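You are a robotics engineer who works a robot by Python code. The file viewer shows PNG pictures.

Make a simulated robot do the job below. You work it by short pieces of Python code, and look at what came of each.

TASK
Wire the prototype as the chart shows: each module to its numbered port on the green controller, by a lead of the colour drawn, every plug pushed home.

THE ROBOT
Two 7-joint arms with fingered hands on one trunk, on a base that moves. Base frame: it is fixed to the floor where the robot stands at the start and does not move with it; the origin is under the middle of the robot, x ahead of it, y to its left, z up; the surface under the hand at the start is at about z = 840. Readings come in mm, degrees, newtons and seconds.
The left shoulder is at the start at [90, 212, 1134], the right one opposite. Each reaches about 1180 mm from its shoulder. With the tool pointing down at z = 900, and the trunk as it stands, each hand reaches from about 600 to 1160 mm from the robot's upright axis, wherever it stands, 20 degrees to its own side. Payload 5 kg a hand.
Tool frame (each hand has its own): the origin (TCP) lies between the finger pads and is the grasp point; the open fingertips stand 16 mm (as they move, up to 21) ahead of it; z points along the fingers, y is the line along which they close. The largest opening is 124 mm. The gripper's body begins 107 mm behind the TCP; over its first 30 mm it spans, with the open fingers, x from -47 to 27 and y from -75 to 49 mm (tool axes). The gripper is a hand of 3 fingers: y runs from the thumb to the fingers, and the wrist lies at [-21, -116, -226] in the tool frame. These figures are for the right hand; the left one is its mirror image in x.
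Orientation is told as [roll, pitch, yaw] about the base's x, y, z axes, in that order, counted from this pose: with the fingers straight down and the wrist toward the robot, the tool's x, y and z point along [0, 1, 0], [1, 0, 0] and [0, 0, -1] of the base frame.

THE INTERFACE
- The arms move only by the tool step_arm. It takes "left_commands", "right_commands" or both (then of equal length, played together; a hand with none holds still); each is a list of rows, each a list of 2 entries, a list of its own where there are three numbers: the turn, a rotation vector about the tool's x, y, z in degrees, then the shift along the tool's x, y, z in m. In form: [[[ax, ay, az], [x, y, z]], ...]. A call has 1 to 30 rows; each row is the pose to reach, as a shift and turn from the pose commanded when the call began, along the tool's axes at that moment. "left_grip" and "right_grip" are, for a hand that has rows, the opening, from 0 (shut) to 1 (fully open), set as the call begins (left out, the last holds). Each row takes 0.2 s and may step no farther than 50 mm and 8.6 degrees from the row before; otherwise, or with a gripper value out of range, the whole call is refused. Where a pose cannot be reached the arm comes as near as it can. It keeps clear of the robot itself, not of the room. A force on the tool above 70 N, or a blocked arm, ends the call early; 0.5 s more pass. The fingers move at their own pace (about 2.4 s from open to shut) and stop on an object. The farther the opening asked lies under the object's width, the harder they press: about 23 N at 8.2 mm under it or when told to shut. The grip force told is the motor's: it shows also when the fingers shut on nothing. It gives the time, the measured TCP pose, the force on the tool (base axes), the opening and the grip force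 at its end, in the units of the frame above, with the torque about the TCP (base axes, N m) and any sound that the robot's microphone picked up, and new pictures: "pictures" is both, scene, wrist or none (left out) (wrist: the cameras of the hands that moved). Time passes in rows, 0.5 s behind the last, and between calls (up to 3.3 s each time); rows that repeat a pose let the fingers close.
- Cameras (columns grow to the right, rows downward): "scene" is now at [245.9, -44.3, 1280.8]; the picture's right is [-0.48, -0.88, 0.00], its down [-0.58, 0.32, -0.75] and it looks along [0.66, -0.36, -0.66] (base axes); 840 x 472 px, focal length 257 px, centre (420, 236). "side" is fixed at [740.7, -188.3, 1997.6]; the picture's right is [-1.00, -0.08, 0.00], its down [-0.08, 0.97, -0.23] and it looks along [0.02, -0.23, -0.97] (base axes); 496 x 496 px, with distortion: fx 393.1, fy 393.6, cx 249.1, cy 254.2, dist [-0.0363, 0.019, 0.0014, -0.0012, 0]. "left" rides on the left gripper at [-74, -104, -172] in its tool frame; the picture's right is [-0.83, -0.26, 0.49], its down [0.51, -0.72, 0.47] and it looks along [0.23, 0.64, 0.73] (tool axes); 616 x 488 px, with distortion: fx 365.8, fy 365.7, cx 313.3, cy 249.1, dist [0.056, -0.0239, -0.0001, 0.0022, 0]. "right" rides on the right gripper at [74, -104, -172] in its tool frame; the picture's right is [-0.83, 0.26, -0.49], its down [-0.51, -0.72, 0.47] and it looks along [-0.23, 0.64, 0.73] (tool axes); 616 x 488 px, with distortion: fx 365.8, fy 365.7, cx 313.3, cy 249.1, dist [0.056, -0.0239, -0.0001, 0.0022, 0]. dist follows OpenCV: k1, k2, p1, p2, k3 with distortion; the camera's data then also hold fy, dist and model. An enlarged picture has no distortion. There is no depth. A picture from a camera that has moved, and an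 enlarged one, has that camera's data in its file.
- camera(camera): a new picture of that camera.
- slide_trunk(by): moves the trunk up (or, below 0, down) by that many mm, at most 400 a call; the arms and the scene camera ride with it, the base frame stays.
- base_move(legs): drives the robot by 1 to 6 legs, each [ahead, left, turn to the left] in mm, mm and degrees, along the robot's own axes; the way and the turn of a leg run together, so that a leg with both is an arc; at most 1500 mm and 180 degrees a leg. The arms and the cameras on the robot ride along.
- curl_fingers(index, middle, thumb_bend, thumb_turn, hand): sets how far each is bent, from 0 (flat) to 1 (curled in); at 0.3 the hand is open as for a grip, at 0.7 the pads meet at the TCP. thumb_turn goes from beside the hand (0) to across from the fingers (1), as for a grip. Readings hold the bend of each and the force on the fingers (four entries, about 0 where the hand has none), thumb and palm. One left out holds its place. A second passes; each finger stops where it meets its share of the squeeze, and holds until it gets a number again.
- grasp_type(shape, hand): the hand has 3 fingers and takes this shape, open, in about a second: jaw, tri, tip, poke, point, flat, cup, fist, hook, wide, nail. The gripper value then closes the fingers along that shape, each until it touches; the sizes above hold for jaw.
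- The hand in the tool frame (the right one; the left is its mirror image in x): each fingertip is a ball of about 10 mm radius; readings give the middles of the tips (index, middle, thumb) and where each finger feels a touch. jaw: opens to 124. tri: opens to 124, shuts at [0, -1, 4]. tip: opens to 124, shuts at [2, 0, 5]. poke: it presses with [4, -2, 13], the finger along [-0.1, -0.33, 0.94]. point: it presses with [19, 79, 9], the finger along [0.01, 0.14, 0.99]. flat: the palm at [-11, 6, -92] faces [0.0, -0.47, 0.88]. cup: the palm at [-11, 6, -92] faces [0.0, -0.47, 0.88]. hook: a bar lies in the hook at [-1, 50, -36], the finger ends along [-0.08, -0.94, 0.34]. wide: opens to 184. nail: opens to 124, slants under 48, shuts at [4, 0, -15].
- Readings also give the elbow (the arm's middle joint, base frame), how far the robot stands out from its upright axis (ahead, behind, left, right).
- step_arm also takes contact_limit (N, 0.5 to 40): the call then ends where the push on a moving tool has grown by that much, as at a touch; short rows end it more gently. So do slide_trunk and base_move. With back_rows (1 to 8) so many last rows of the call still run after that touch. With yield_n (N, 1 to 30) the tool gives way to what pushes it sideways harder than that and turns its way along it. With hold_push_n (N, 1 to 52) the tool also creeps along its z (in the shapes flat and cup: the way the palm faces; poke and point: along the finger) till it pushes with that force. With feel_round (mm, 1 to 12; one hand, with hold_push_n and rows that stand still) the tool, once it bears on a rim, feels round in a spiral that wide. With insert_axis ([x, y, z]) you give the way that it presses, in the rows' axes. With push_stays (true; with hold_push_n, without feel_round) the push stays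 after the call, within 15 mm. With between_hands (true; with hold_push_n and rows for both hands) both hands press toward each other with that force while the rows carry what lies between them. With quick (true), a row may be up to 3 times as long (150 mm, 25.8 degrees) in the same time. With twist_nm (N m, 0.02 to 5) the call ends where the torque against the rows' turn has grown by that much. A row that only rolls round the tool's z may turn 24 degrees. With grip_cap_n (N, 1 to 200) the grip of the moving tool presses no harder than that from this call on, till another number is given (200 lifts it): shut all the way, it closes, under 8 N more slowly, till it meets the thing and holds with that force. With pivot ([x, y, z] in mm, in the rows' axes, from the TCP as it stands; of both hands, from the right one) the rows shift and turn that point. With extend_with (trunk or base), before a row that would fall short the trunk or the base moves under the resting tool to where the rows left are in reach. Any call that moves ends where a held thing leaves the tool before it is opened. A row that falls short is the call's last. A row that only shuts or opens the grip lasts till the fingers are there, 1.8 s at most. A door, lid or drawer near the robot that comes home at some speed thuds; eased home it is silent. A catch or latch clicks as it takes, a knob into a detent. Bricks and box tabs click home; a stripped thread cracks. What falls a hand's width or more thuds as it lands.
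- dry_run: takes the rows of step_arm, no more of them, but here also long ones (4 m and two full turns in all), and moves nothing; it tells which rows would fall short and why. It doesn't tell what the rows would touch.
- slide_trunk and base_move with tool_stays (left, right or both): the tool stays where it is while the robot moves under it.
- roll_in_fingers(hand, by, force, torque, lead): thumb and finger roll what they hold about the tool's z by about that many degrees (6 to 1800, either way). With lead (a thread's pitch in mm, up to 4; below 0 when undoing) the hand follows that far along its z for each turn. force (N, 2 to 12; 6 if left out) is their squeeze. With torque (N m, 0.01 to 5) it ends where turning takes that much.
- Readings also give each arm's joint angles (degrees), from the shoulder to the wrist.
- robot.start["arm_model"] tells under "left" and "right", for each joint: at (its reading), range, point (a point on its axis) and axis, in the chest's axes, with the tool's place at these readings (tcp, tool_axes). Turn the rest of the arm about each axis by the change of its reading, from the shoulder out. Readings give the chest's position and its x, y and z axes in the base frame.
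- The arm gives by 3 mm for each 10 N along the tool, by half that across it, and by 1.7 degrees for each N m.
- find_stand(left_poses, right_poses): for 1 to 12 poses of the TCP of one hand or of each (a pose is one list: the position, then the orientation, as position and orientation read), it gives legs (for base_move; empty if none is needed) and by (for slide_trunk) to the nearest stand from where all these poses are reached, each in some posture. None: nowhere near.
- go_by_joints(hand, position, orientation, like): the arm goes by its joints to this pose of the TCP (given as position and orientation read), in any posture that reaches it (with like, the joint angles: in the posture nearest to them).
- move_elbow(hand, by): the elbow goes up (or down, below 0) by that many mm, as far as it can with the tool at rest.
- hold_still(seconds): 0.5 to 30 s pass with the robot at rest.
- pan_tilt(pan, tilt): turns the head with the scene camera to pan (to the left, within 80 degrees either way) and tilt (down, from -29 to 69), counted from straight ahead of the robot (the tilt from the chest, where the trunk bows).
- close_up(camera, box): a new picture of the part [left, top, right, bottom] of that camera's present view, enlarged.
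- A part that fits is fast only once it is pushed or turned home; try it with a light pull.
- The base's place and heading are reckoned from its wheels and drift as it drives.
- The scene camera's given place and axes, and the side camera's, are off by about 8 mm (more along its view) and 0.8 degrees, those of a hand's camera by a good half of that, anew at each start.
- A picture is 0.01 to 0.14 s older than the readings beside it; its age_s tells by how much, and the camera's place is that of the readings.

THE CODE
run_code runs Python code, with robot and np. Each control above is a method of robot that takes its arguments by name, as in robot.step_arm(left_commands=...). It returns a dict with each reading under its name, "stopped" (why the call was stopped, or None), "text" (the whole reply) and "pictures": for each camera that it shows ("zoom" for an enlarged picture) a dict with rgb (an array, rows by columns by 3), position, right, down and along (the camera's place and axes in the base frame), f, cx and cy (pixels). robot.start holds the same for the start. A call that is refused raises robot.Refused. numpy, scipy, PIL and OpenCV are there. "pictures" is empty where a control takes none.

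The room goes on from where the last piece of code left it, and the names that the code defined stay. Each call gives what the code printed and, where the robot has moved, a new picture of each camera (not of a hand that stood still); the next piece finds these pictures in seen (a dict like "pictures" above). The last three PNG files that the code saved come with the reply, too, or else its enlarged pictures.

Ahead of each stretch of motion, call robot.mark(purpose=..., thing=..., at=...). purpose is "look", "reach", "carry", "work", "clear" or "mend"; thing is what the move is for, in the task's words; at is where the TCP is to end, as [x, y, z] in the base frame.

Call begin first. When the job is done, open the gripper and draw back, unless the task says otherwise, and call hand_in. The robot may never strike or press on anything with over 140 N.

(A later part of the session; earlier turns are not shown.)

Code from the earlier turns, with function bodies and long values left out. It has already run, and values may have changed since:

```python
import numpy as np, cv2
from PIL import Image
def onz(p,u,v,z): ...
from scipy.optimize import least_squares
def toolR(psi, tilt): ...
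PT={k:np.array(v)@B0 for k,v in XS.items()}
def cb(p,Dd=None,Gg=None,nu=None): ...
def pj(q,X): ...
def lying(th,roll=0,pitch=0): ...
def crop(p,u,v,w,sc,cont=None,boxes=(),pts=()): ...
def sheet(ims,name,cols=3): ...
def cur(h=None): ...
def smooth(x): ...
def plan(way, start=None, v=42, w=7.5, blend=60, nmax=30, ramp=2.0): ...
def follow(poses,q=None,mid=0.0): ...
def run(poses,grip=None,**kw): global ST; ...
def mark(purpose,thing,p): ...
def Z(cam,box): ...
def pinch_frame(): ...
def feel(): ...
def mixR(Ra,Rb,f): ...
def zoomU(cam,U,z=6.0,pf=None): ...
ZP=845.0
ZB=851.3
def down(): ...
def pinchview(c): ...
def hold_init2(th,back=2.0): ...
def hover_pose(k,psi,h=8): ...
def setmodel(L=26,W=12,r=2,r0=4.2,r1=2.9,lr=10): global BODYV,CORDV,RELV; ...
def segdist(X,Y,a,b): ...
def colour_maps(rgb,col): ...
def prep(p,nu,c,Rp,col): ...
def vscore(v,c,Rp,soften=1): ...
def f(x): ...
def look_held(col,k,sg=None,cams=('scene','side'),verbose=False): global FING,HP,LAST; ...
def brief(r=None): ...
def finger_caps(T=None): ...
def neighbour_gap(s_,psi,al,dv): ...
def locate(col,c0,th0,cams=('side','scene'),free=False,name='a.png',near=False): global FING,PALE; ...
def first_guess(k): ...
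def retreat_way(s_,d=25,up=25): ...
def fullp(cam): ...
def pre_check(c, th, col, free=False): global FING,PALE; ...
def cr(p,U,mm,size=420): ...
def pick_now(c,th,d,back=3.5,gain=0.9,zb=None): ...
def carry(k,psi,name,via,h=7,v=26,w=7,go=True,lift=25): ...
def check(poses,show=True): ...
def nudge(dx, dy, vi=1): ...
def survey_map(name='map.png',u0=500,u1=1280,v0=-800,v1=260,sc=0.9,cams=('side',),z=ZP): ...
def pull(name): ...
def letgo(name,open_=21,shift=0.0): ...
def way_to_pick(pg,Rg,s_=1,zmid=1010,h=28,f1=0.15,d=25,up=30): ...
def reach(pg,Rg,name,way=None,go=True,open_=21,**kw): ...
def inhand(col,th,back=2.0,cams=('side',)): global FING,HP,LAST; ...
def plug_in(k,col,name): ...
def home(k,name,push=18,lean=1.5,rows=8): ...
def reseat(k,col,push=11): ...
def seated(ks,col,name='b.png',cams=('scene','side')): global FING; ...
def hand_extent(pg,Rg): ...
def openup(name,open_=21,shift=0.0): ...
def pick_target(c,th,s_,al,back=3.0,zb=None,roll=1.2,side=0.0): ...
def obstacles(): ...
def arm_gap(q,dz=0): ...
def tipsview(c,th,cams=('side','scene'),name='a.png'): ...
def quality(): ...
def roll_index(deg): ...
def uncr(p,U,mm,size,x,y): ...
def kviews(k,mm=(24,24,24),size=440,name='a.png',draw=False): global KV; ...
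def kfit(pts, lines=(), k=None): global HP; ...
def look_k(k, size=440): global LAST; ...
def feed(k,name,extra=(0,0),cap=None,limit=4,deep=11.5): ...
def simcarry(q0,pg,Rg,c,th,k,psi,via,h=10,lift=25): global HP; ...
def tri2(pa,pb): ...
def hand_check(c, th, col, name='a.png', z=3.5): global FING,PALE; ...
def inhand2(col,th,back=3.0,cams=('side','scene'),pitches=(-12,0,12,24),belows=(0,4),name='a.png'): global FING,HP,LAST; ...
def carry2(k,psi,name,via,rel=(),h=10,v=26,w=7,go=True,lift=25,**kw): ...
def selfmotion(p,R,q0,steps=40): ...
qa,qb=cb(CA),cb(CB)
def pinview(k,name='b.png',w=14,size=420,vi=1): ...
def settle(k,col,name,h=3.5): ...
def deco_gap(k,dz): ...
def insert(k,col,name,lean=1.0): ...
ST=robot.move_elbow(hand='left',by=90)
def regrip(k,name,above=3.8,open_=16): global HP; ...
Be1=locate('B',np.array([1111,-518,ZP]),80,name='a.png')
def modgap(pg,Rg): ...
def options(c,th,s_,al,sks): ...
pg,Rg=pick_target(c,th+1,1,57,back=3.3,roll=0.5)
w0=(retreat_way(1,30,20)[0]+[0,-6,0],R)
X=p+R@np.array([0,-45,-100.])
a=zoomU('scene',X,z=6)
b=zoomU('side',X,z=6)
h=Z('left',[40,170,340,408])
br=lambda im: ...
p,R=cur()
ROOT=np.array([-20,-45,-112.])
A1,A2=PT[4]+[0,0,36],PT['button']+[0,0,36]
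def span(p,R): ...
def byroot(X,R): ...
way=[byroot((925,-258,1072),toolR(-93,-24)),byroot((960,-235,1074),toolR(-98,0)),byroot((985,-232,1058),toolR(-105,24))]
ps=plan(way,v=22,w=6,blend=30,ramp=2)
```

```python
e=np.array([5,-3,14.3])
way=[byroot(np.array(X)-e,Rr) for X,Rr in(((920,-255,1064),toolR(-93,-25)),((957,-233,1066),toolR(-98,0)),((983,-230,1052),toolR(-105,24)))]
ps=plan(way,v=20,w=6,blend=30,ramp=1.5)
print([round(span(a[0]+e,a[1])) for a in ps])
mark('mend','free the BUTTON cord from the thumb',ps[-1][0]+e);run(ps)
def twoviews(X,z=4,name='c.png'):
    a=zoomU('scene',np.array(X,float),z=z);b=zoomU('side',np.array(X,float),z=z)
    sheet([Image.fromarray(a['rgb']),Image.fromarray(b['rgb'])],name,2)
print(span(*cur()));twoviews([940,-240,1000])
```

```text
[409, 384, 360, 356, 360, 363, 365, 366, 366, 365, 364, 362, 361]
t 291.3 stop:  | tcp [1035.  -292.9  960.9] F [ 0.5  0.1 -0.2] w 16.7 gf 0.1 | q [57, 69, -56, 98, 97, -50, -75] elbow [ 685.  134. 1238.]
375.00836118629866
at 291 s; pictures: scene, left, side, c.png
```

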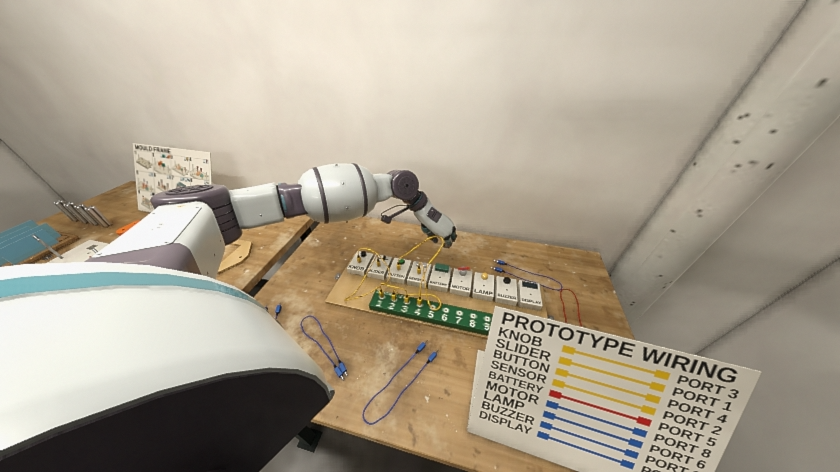

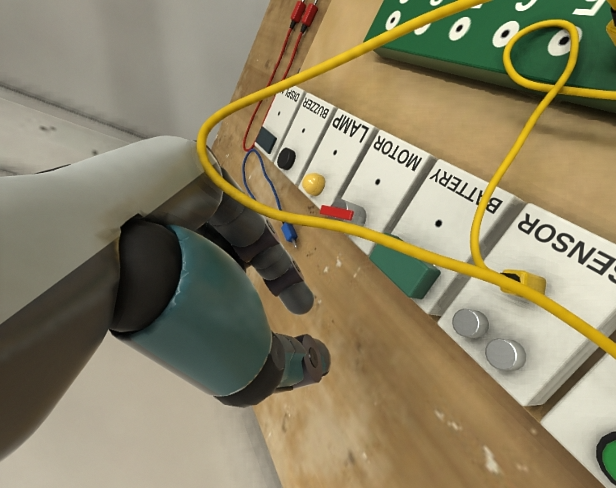

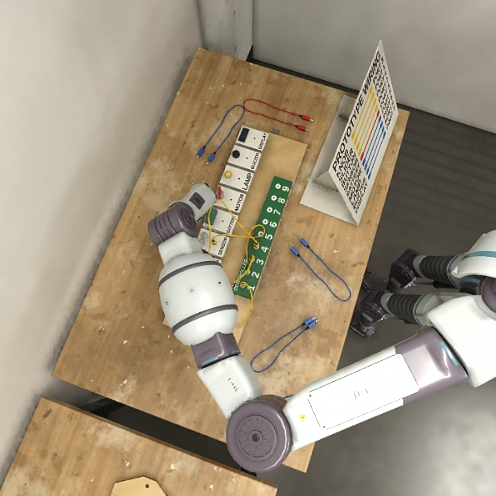

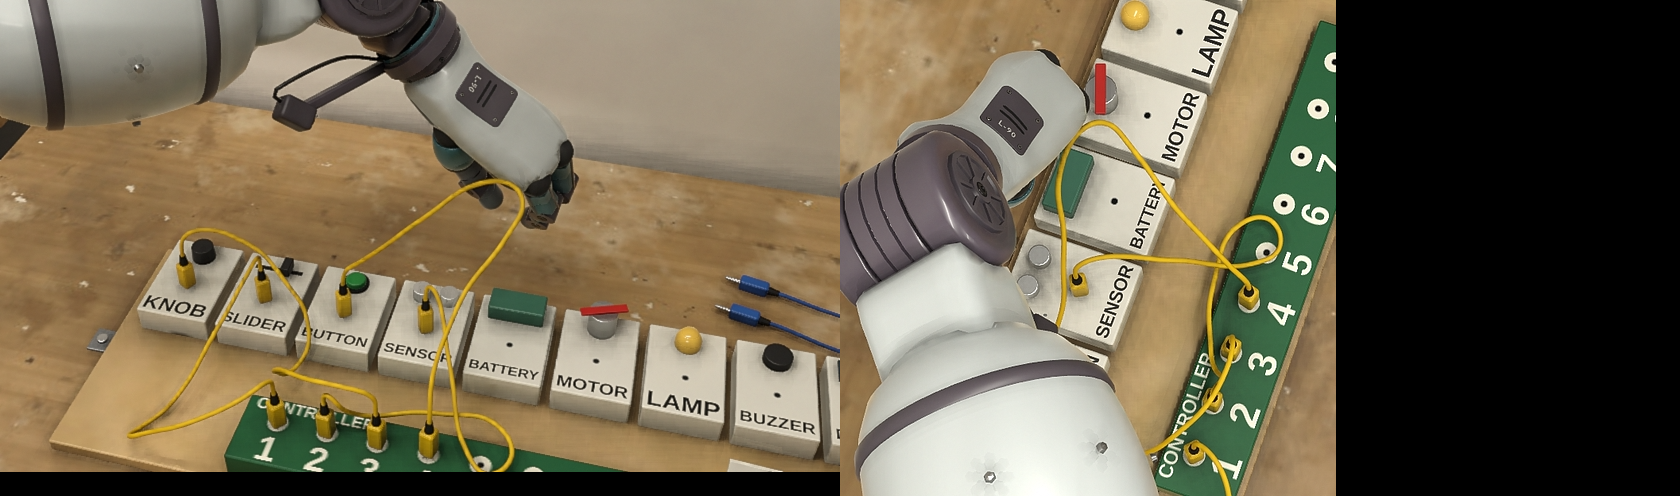

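```python
seated(['button',4,3,2,'sensor'],'Y',name='b.png')
ims=[]
for k in('button',4,3,'sensor'):
    a=zoomU('scene',PT[k]+[0,0,12]);u,v=pj(cb(a),PT[k]+[0,0,12])[0][0];ims.append(crop(a,u,v,45,4))
sheet(ims,'a.png',4)
```

```text
button gap under the body 1.06 tilt [0.9 0.2] yaw 29 score 49
4 gap under the body 3.07 tilt [-1.  -0.3] yaw 74 score 370
3 gap under the body 0.48 tilt [-0.2 -0. ] yaw 81 score 328
2 gap under the body 0.54 tilt [-0.  -0.5] yaw 87 score 323
sensor gap under the body 0.5 tilt [ 0.2 -0.5] yaw 27 score 311
at 291 s; pictures: b.png, a.png
```

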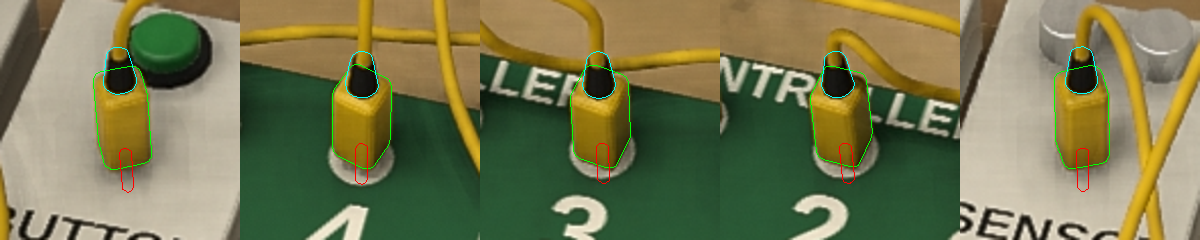

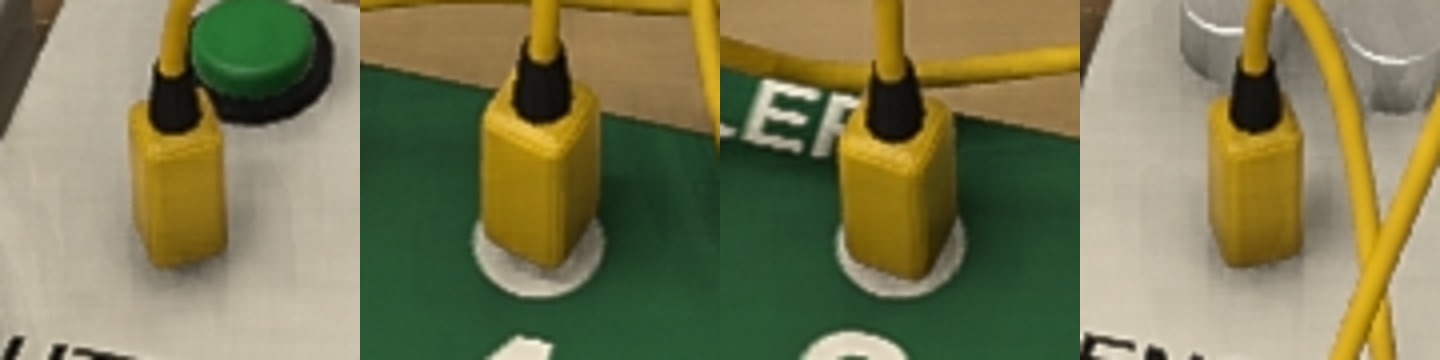

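```python
RESEAT={4,'button'}
c,th=Be1
pg,Rg=pick_target(c,th+1,1,57,back=3.3,roll=0.5)
p,R=cur()
way=[(np.array([1075,-305,1010.]),mixR(R,Rg,0.03)),(np.array([1115,-450,1075.]),mixR(R,Rg,0.7)),(pg+[0,0,135],Rg),(pg+[0,0,26],Rg)]
ps=plan(way,v=32,w=7.5,blend=50,ramp=3);print([(a+b@[-74,-104,-172]).round().astype(int).tolist() for a,b in ps[::2]])
if reach(pg,Rg,'blue lead for BUZZER',way=way,open_=21):
    print(arm_gap(np.radians(ST['left_joint angles']),dz=-28));d=tipsview(c,th,name='b.png');d=hand_check(c,th,'B')
```

```text
[[933, -164, 1099], [953, -177, 1131], [936, -240, 1148], [916, -315, 1149], [909, -396, 1147], [915, -478, 1142], [930, -560, 1114], [948, -639, 1051], [966, -683, 985], [966, -683, 926], [966, -683, 905]]
21 rows; model ok True margin 10 arm clr(chart,table,wall) [ 71.  59. 214.] hand clr [185.  29. 127.] end q [ 67.  14. -72.  60.  -8. -98.  39.] elbow [ 755. -284. 1106.]
dry: every row is in reach
t 295.9 stop:  | tcp [1104.  -522.1  882.7] F [ 0.7 -0.3 -0.3] w 19.0 gf 0.0 | q [66, 14, -72, 61, -9, -99, 39] elbow [ 758. -282. 1104.]
(82, array([ 906., -594., 1033.]), array([ 994., -528.,  877.]))
by reading (along, across, up) [-3.5  0.3 34.2]
pinch from plug centre (along, across, up) [-4.7 -0.7 33.4] | view shift [0.8 0.3 2.4] | by reading [-3.5  0.3 34.2]
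at 296 s; pictures: scene, left, side, b.png, a.png
```

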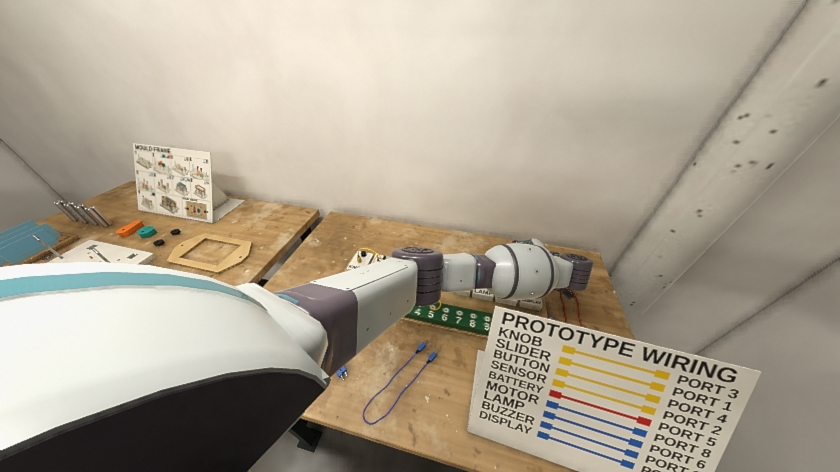

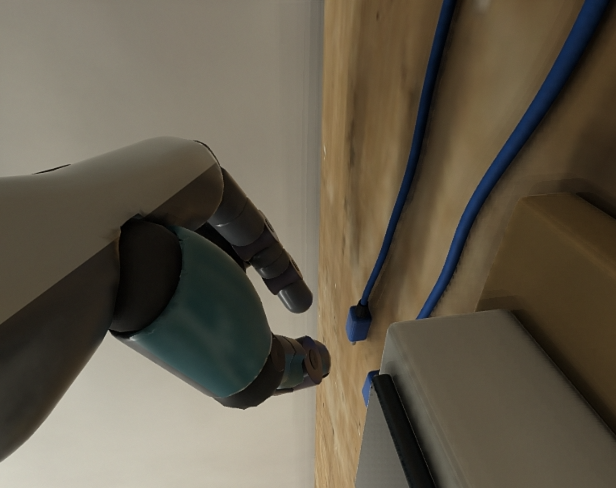

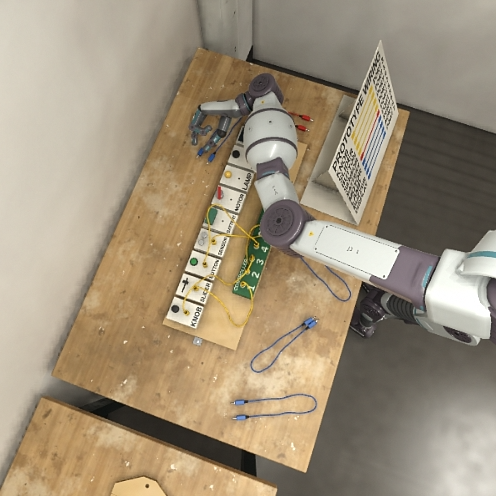

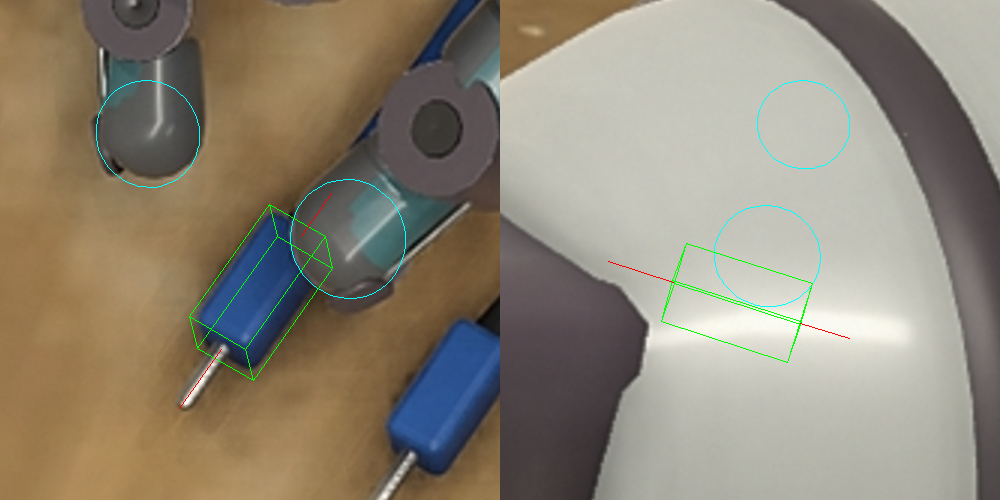

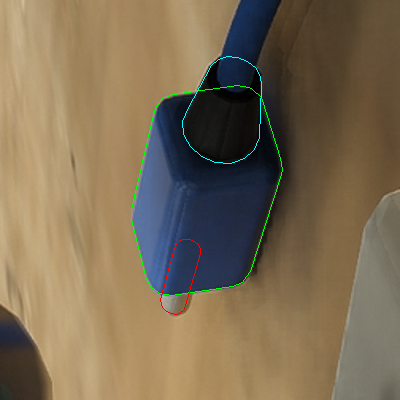

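```python
def descend_close(shift=(0,0),R2=None,zb=None,cap=14):
    p,R=cur();R2=R if R2 is None else R2;m,_=pinch_frame();g=p+R@m;h=g[2]-(zb or ZB)
    hs=list(np.linspace(h,4,max(2,int(np.ceil((h-4)/5))+1))[1:])+[2.5,1.2,0,-1,-2,-3,-4,-5]
    ps=[]
    for a in hs:
        f=smooth((h-a)/max(h-9,1));Rr=mixR(R,R2,f);ps.append((g+[shift[0]*f,shift[1]*f,a-h]-Rr@m,Rr))
    run(ps,contact_limit=2.5);feel()
    p,R=cur();zz=(p+R@m)[2]
    if zz>(zb or ZB)+2.6: print('stopped high',zz);return False
    run([(p,R)]*4,grip=0.0,hold_push_n=3,insert_axis=down(),grip_cap_n=cap);feel()
    return ST['left_finger_force']>cap*0.5
def pick_now(c,th,d,back=3.5,gain=0.9,zb=None,cap=14):
    sh=lying(th)@np.array([(-back-d[0])*gain,-d[1]*gain,0])
    ok=descend_close(shift=sh[:2],zb=zb,cap=cap);print('held',ok);quality();pinchview(c);return ok
ok=pick_now(c,th,np.array([-4.6,-0.3,34]),back=3.8)
```

```text
t 298.6 stop: stopped in row 11 (left hand): the force on the tool changed by as much as  | tcp [1101.6 -522.   854. ] F [ 0.2 -0.   2.7] w 20.4 gf 0.1 | q [65, 13, -72, 58, -10, -96, 40] elbow [ 749. -291. 1094.]
tips [[-2.3, 19.6, 5.8], [13.6, -3.4, -56.9], [1.1, -21.0, 4.2]] z [np.float64(850.5), np.float64(850.9)] forces [0.0, 0.0, 0.0, 0.0, 2.3, 0.0] touch [None, None, [-3.2, -25.4, 16.3]]
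t 300.7 stop:  | tcp [1102.9 -520.9  853.2] F [0.5 0.6 3.4] w 8.3 gf 14.1 | q [65, 13, -72, 58, -10, -96, 41] elbow [ 746. -291. 1092.]
tips [[-2.9, 13.4, 4.9], [11.9, -3.4, -70.1], [1.0, -13.8, 3.0]] z [np.float64(849.2), np.float64(851.2)] forces [13.8, 0.0, 0.0, 0.0, 12.7, 0.0] touch [[-3.1, 6.2, 6.0], None, [0.2, -5.7, 3.8]]
held True
touches below the pinch line [ 1.9 -0.2] pinch height 850.2
at 301 s; pictures: scene, left, side, a.png
```

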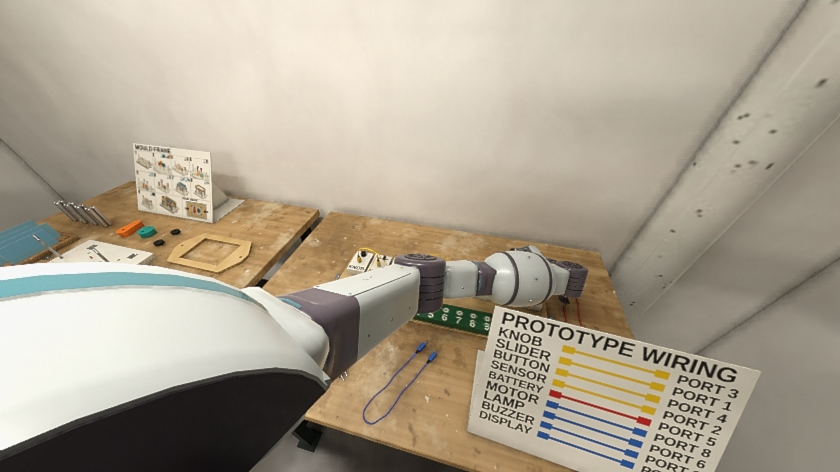

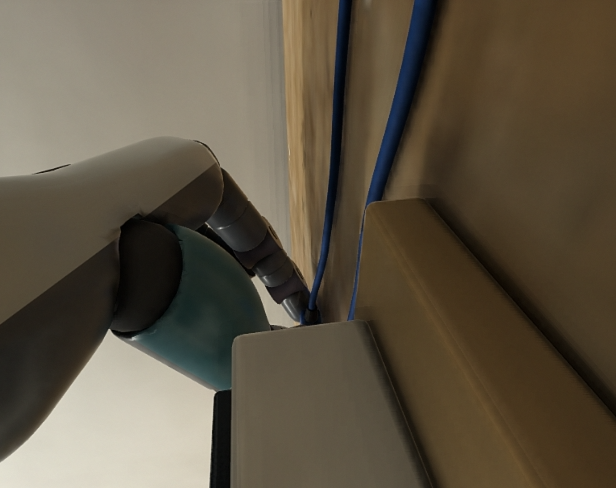

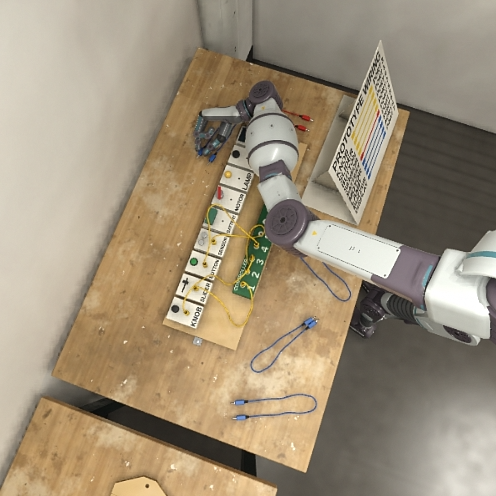

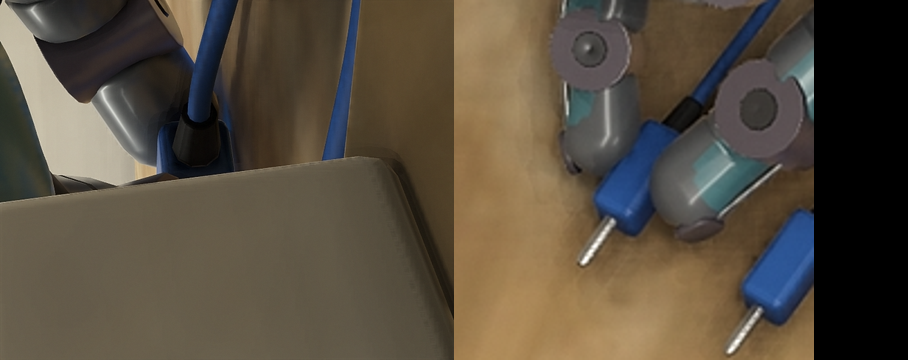

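```python
HP=hold_init2(th+1,3.8)
p,R=cur();pi,Ri=hover_pose(9,-45,12)
top=np.array([1176,-592,1272.])
way=[(p+[2,0,60],R),(np.array([1135,-545,1050.]),mixR(R,Ri,0.25)),(top+[-4,4,-70],mixR(R,Ri,0.55)),(top,mixR(R,Ri,0.6))]
ps=plan(way,v=28,w=7,blend=60,ramp=4);r=check(ps);o=follow(ps)
if 'every row is in reach' in r['text'] and min(a[3][2] for a in o)>28 and min(a[2][0] for a in o)>40:
    mark('carry','blue BUZZER lead, lifted clear of the modules',top);run(ps);feel()
    a=Z('scene',[440,160,640,330]);Image.fromarray(a['rgb']).save('b.png')
```

```text
20 rows; model ok True margin 15 arm clr(chart,table,wall) [ 66.  34. 143.] hand clr [196.   4.  42.] end q [ 86.  18. -36.  64.  33. -94.  19.] elbow [ 826. -268. 1277.]
dry: every row is in reach
t 305.1 stop:  | tcp [1177.9 -591.7 1270.2] F [ 0.7  0.2 -0.4] w 8.4 gf 13.9 | q [86, 18, -35, 64, 33, -94, 18] elbow [ 825. -271. 1276.]
tips [[-2.9, 11.6, 4.9], [13.1, -1.9, -71.3], [0.1, -13.7, 3.8]] z [np.float64(1264.4), np.float64(1267.3)] forces [13.1, 0.1, 0.0, 0.0, 13.1, 0.1] touch [[-3.6, 6.2, 5.0], None, [-1.8, -6.2, 4.4]]
at 305 s; pictures: scene, left, side, b.png
```

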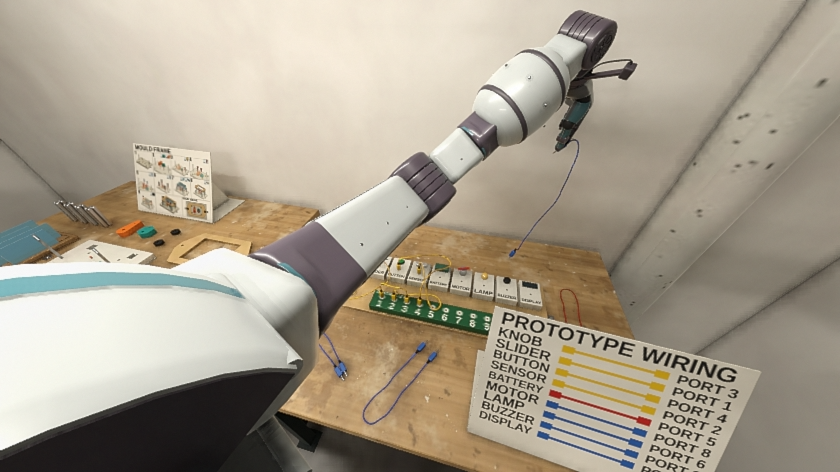

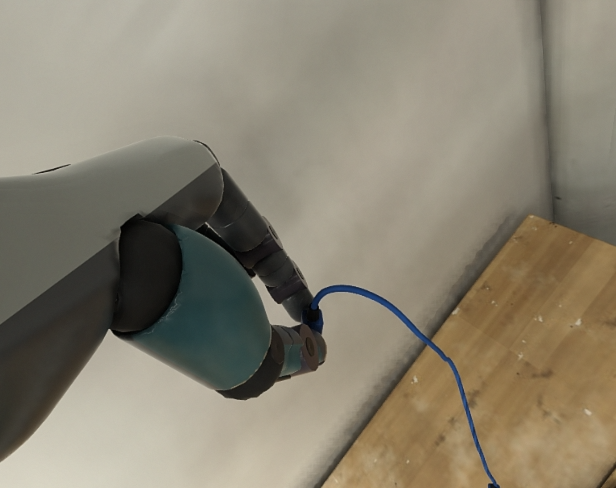

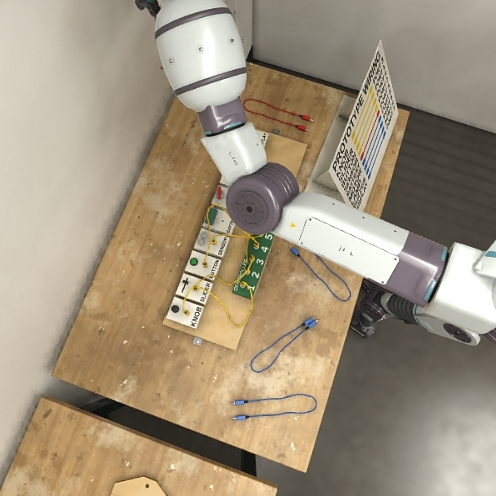

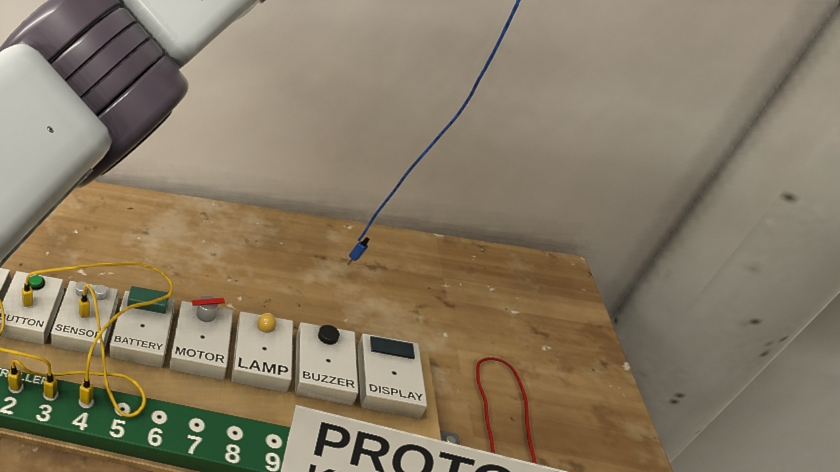

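```python
a=Z('scene',[490,225,590,285]);b=Z('left',[330,270,600,484]);CA,CB=a,b
def blob(p,col,box=None):
    A=p['rgb'].astype(int);m=(A[...,2]-A[...,0]>25) if col=='B' else ((A[...,0]-A[...,1]>70)&(A[...,1]-A[...,2]<22))
    d=cv2.distanceTransform(m.astype(np.uint8),cv2.DIST_L2,3);y,x=np.unravel_index(d.argmax(),d.shape);return np.array([x,y],float),d.max()
print(blob(a,'B'),blob(b,'B'))
sheet([Image.fromarray(a['rgb']),Image.fromarray(b['rgb'])],'a.png',2)
```

```text
(array([433., 145.]), np.float32(12.8644)) (array([353., 384.]), np.float32(8.8829))
at 309 s; pictures: a.png
```

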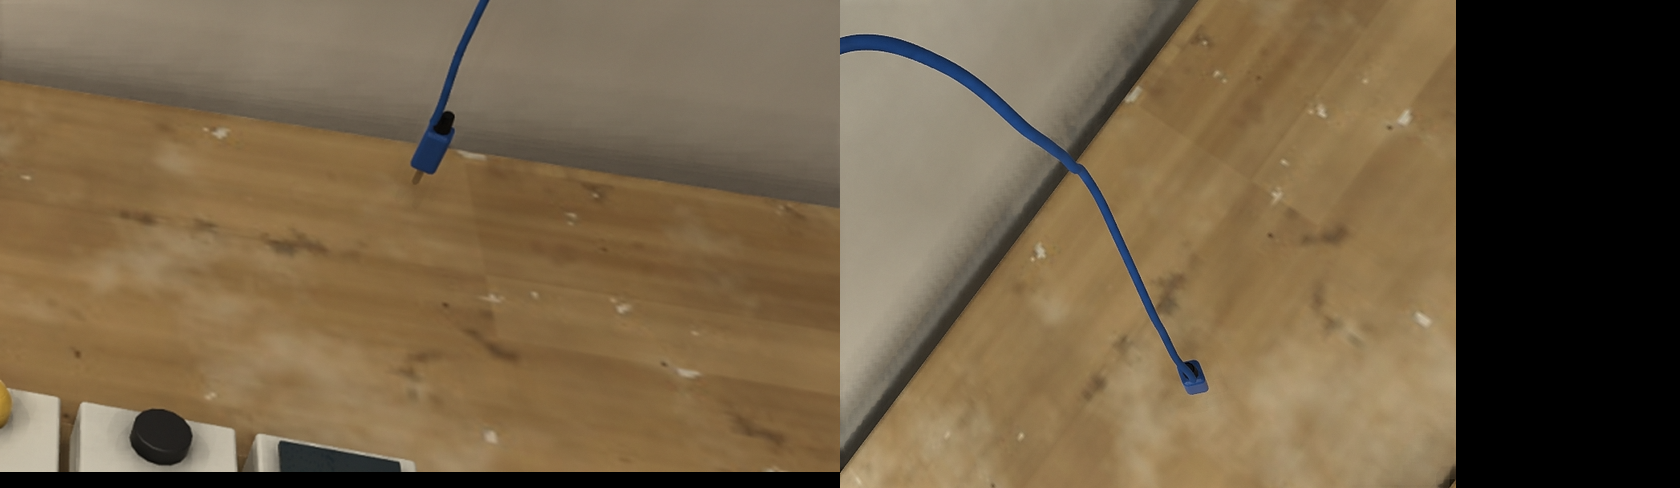

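```python
def hang(col,bs=[470,215,620,300],bl=[330,270,600,484],n=3):
    global qa,qb
    for i in range(n):
        a=Z('scene',bs);b=Z('left',bl);qa,qb=cb(a),cb(b)
        f=lambda X:np.r_[pj(qa,X)[0][0]-blob(a,col)[0],pj(qb,X)[0][0]-blob(b,col)[0]];s=least_squares(f,cur()[0]-[30,40,380]);print(s.x.round(0),s.fun.round(0))
    return s.x
X=hang('B',n=4)
```

```text
[1577. -731.  616.] [-99. -57. 119. -74.]
[1090. -594.  931.] [ 13.   7. -11.   7.]
[1616. -745.  521.] [-78. -44.  96. -61.]
[1115. -605.  947.] [-5. -3.  4. -3.]
at 315 s; pictures: 766_zoom.png, 767_zoom.png, 768_zoom.png
```

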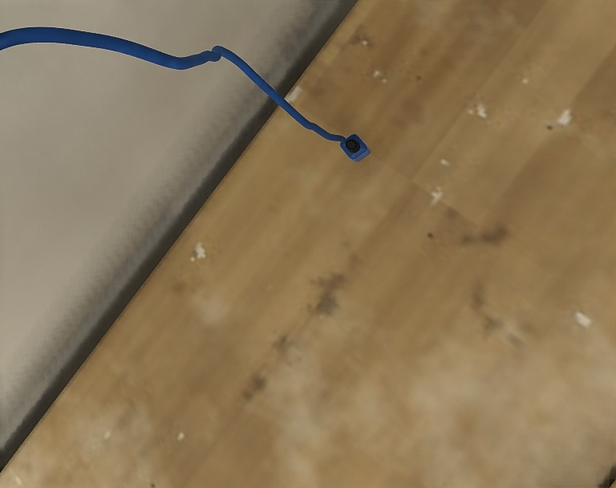

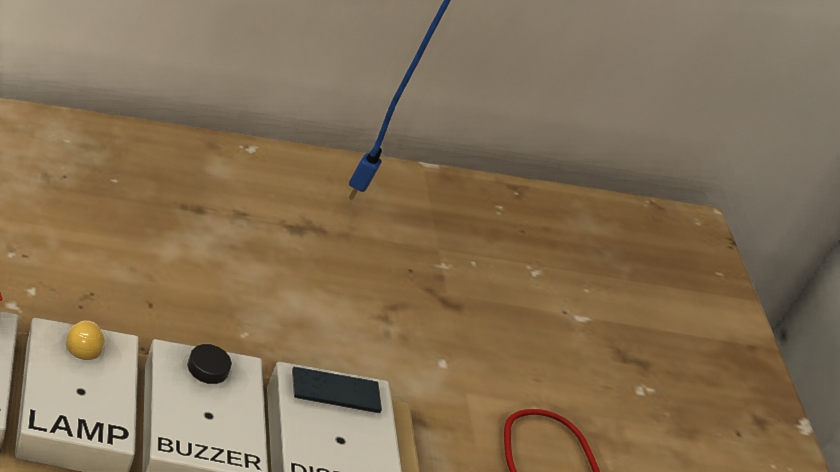

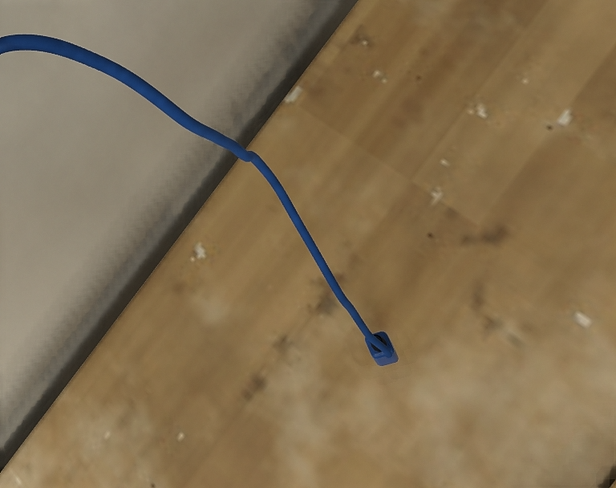

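```python
p,R=cur();pi,Ri=hover_pose(9,-45,12)
pre=[(p+[0,0,-h],R) for h in(4,10,16,21,25,28,31,34,37,40,44)]
way=[(np.array([1130,-548,1175.]),mixR(R,Ri,0.2)),(np.array([1030,-465,1090.]),mixR(R,Ri,0.7)),(np.array([880,-462,1005.]),Ri),(pi+[0,0,35],Ri),(pi,Ri)]
ps=pre+plan(way,start=pre[-1],v=24,w=6,blend=50,ramp=2.5);r=check(ps);o=follow(ps);print(min(arm_gap(a[4])[0] for a in o))
if 'every row is in reach' in r['text'] and min(a[3][2] for a in o)>28 and min(min(a[2][0],a[3][0]) for a in o)>30:
    mark('carry','blue BUZZER lead to port 9',pi);run(ps);feel()
    look_held('B',9);pinview(9)
```

```text
35 rows; model ok True margin 21 arm clr(chart,table,wall) [145.  48. 141.] hand clr [73. 37. 40.] end q [ 15.  31.  -7. 117.  55. -71.  22.] elbow [521.  -4. 956.]
dry: every row is in reach
96
t 326.8 stop:  | tcp [ 841.6 -467.9  923.6] F [ 0.4  0.  -0.3] w 9.2 gf 14.0 | q [16, 32, -9, 117, 55, -70, 23] elbow [528.   0. 960.]
tips [[-3.8, 12.0, 5.5], [13.1, -1.9, -71.3], [0.1, -13.7, 3.8]] z [np.float64(920.8), np.float64(920.6)] forces [12.3, 0.0, 0.0, 0.0, 12.3, 0.0] touch [[-3.2, 6.3, 3.3], None, [-1.0, -6.0, 3.0]]
fit change [-0.5 -0.5  1.  -3.5  0.9 -1.4] | tip-socket [ 1.61 -1.53 13.02] | tilt u,v deg [-0.1  2. ] | rel pinch [3.1 2.3 4. ] | vis-read [ 0.1  1.  -0.7]
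px per mm 15.3
at 327 s; pictures: scene, left, side, a.png, b.png
```

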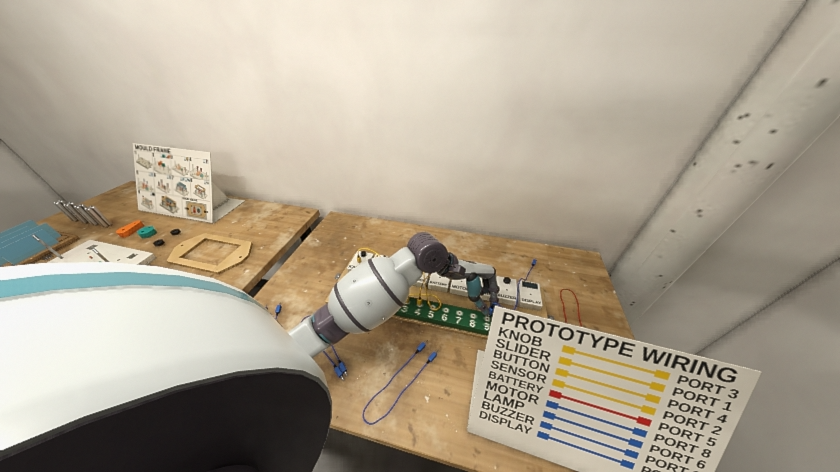

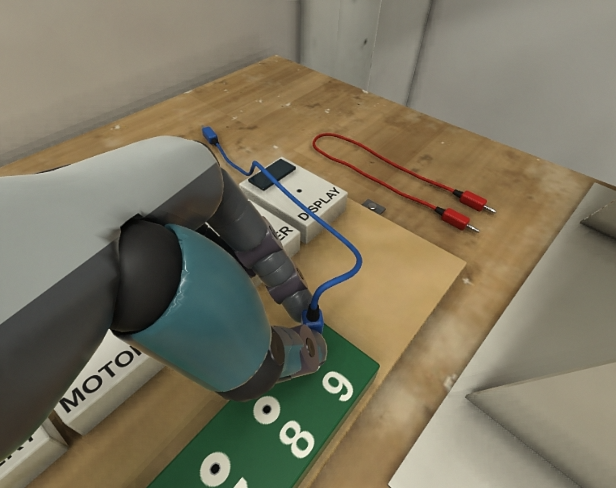

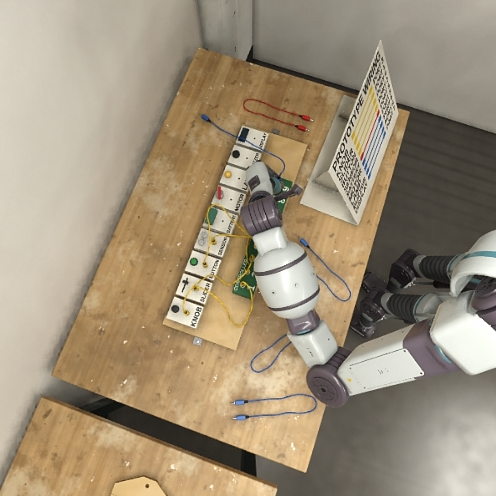

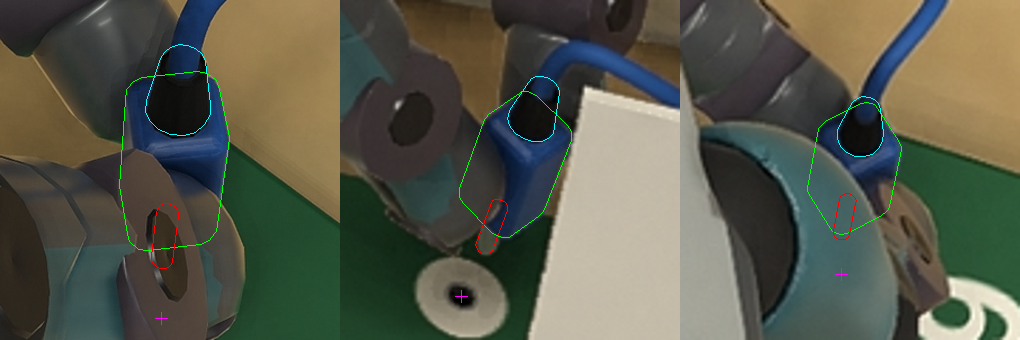

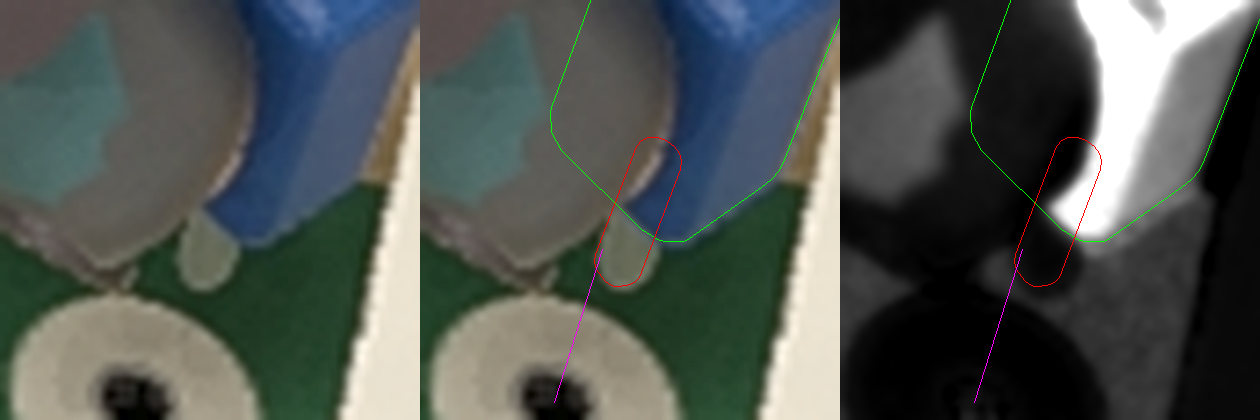

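```python
nudge(0.25,0.3)
settle(9,'B','blue BUZZER lead to port 9',h=3.5)
```

```text
tip moved by [-0.14 -0.24  0.  ] tilt [-0.2  1.7]
t 328.2 stop:  | tcp [ 838.8 -465.   913.8] F [-0.7  0.1 -0.8] w 9.2 gf 13.9 | q [14, 32, -8, 116, 56, -68, 21] elbow [519.   3. 956.]
fit change [ 0.2  0.1  0.1  0.5 -0.3  0.1] | tip-socket [ 0.48 -0.45  3.58] | tilt u,v deg [-0.1 -0.1] | rel pinch [3.3 2.5 4. ] | vis-read [ 1.8  0.6 -0.4]
px per mm 15.2
at 328 s; pictures: scene, left, side, a.png, b.png
```

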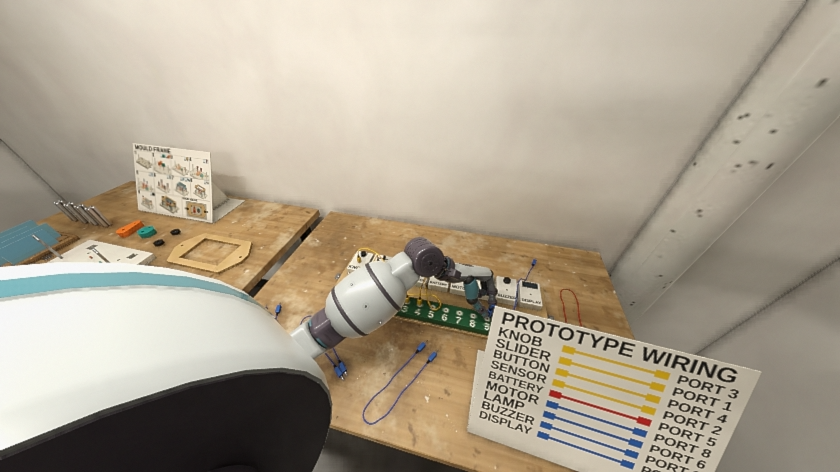

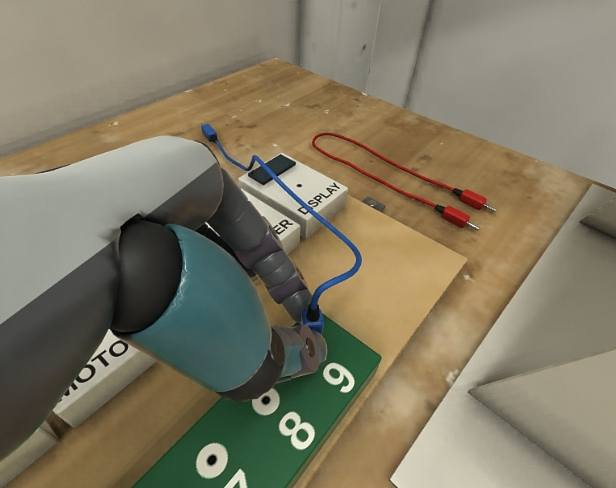

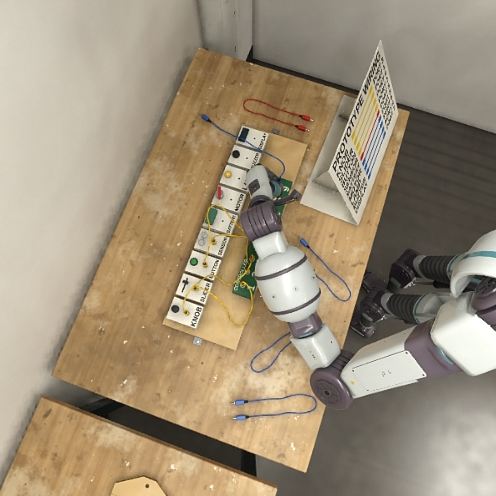

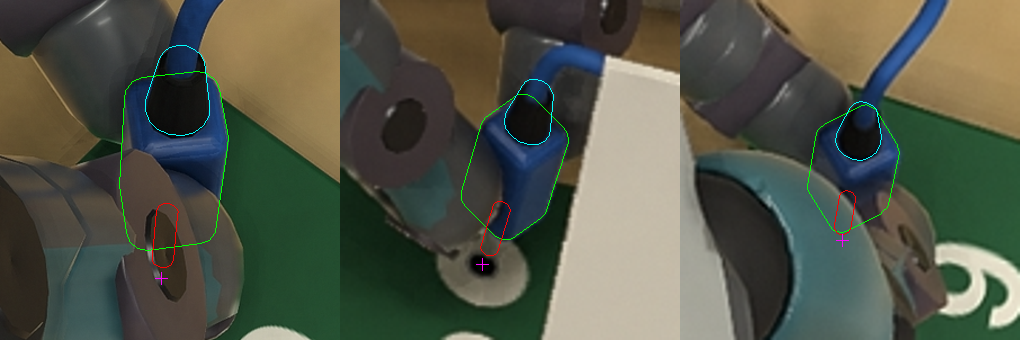

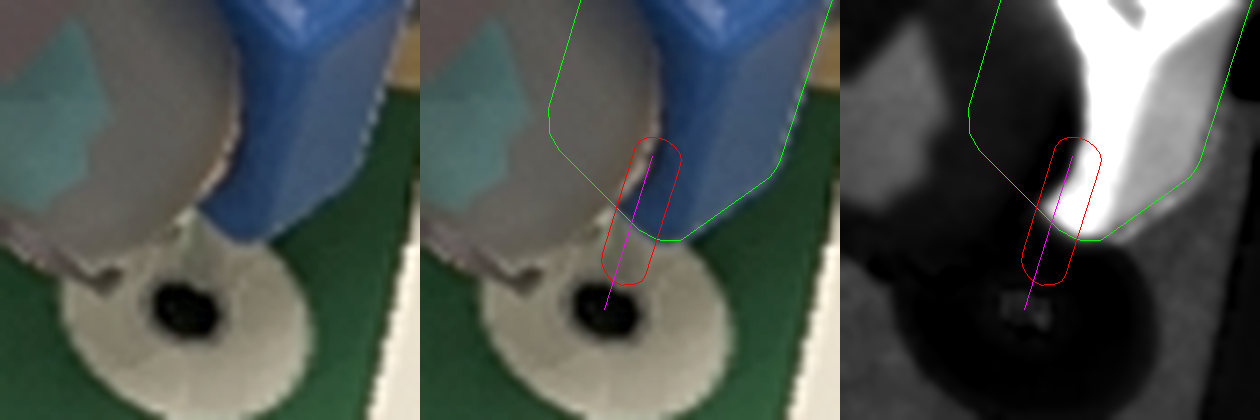

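```python
nudge(0.0,0.25)
ok=insert(9,'B','blue plug into port 9')
q=cb(fullp('side'));X=onz(q,205,118,ZP);print(X)
Be2=locate('B',X,-20,name='b.png');options(*Be2,1,57,(0,-5,-10,-15,-20))
```

```text
tip moved by [-0.19  0.03  0.  ] tilt [-0.3 -0.1]
t 331.0 stop: stopped in row 12 (left hand): the force on the tool changed by as much as  | tcp [ 838.6 -465.4  905.1] F [-0.4  0.2 -1.9] w 9.7 gf 14.2 | q [14, 32, -8, 116, 56, -67, 20] elbow [512.   3. 954.]
depth about 5.2
fit change [-0.1 -0.2 -0.1  0.4  0.7  0.2] | tip-socket [-0.37  0.28 -5.88] | tilt u,v deg [0.6 0.4] | rel pinch [3.2 2.3 4. ] | vis-read [ 0.9  1.2 -1.2]
t 332.8 stop:  | tcp [ 838.7 -465.2  895.3] F [ 3.1  0.3 16.7] w 8.1 gf 23.3 | q [13, 31, -8, 115, 56, -65, 19] elbow [508.   5. 956.]
    heard: snap
pressed 9.8 snap True
tips [[-3.9, 11.1, 4.1], [12.1, -2.2, -70.5], [-1.6, -14.2, 3.1]] z [np.float64(894.2), np.float64(893.5)] forces [23.9, 0.0, 0.0, 0.0, 27.8, 0.0] touch [[-3.3, 5.3, 4.8], None, [0.5, -9.2, 5.4]]
fit change [-2.1 -0.3 -0.2 -2.9  0.2 -0.5] | tip-socket [ -0.17   0.33 -13.53] | tilt u,v deg [0.6 0.6] | rel pinch [2.4 2.5 3.8] | vis-read [ 1.3  0.7 -1.2]
DONE 9
[1139.36 -633.65  845.  ]
plug at [1138.  -633.8  845.8] th -18.0 change [-1.4 -0.1  0.8  2.  -1.4 -0.6]
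0 module gap -24 cam [ 984. -478.  880.] [(58, [187.0, -39.0, 164.0], [62, 35, -72, 72, 62, -9, -66], [761.0, -109.0, 1114.0], 30)]
-5 module gap -24 cam [ 999. -465.  880.] [(57, [203.0, -39.0, 160.0], [73, 36, -90, 70, -19, 4, 26], [792.0, -113.0, 1171.0], 32)]
-10 module gap -23 cam [1014. -454.  880.] [(59, [213.0, -39.0, 156.0], [71, 36, -85, 68, -31, 12, 32], [786.0, -112.0, 1159.0], 34)]
-15 module gap -6 cam [1030. -444.  880.] [(58, [220.0, -39.0, 152.0], [67, 35, -77, 64, -41, 21, 35], [776.0, -115.0, 1138.0], 33)]
-20 module gap 11 cam [1047. -436.  880.] [(56, [220.0, 18.0, 148.0], [63, 33, -68, 61, -48, 31, 35], [766.0, -125.0, 1117.0], 34)]
at 333 s; pictures: scene, left, side, a.png, b.png
```

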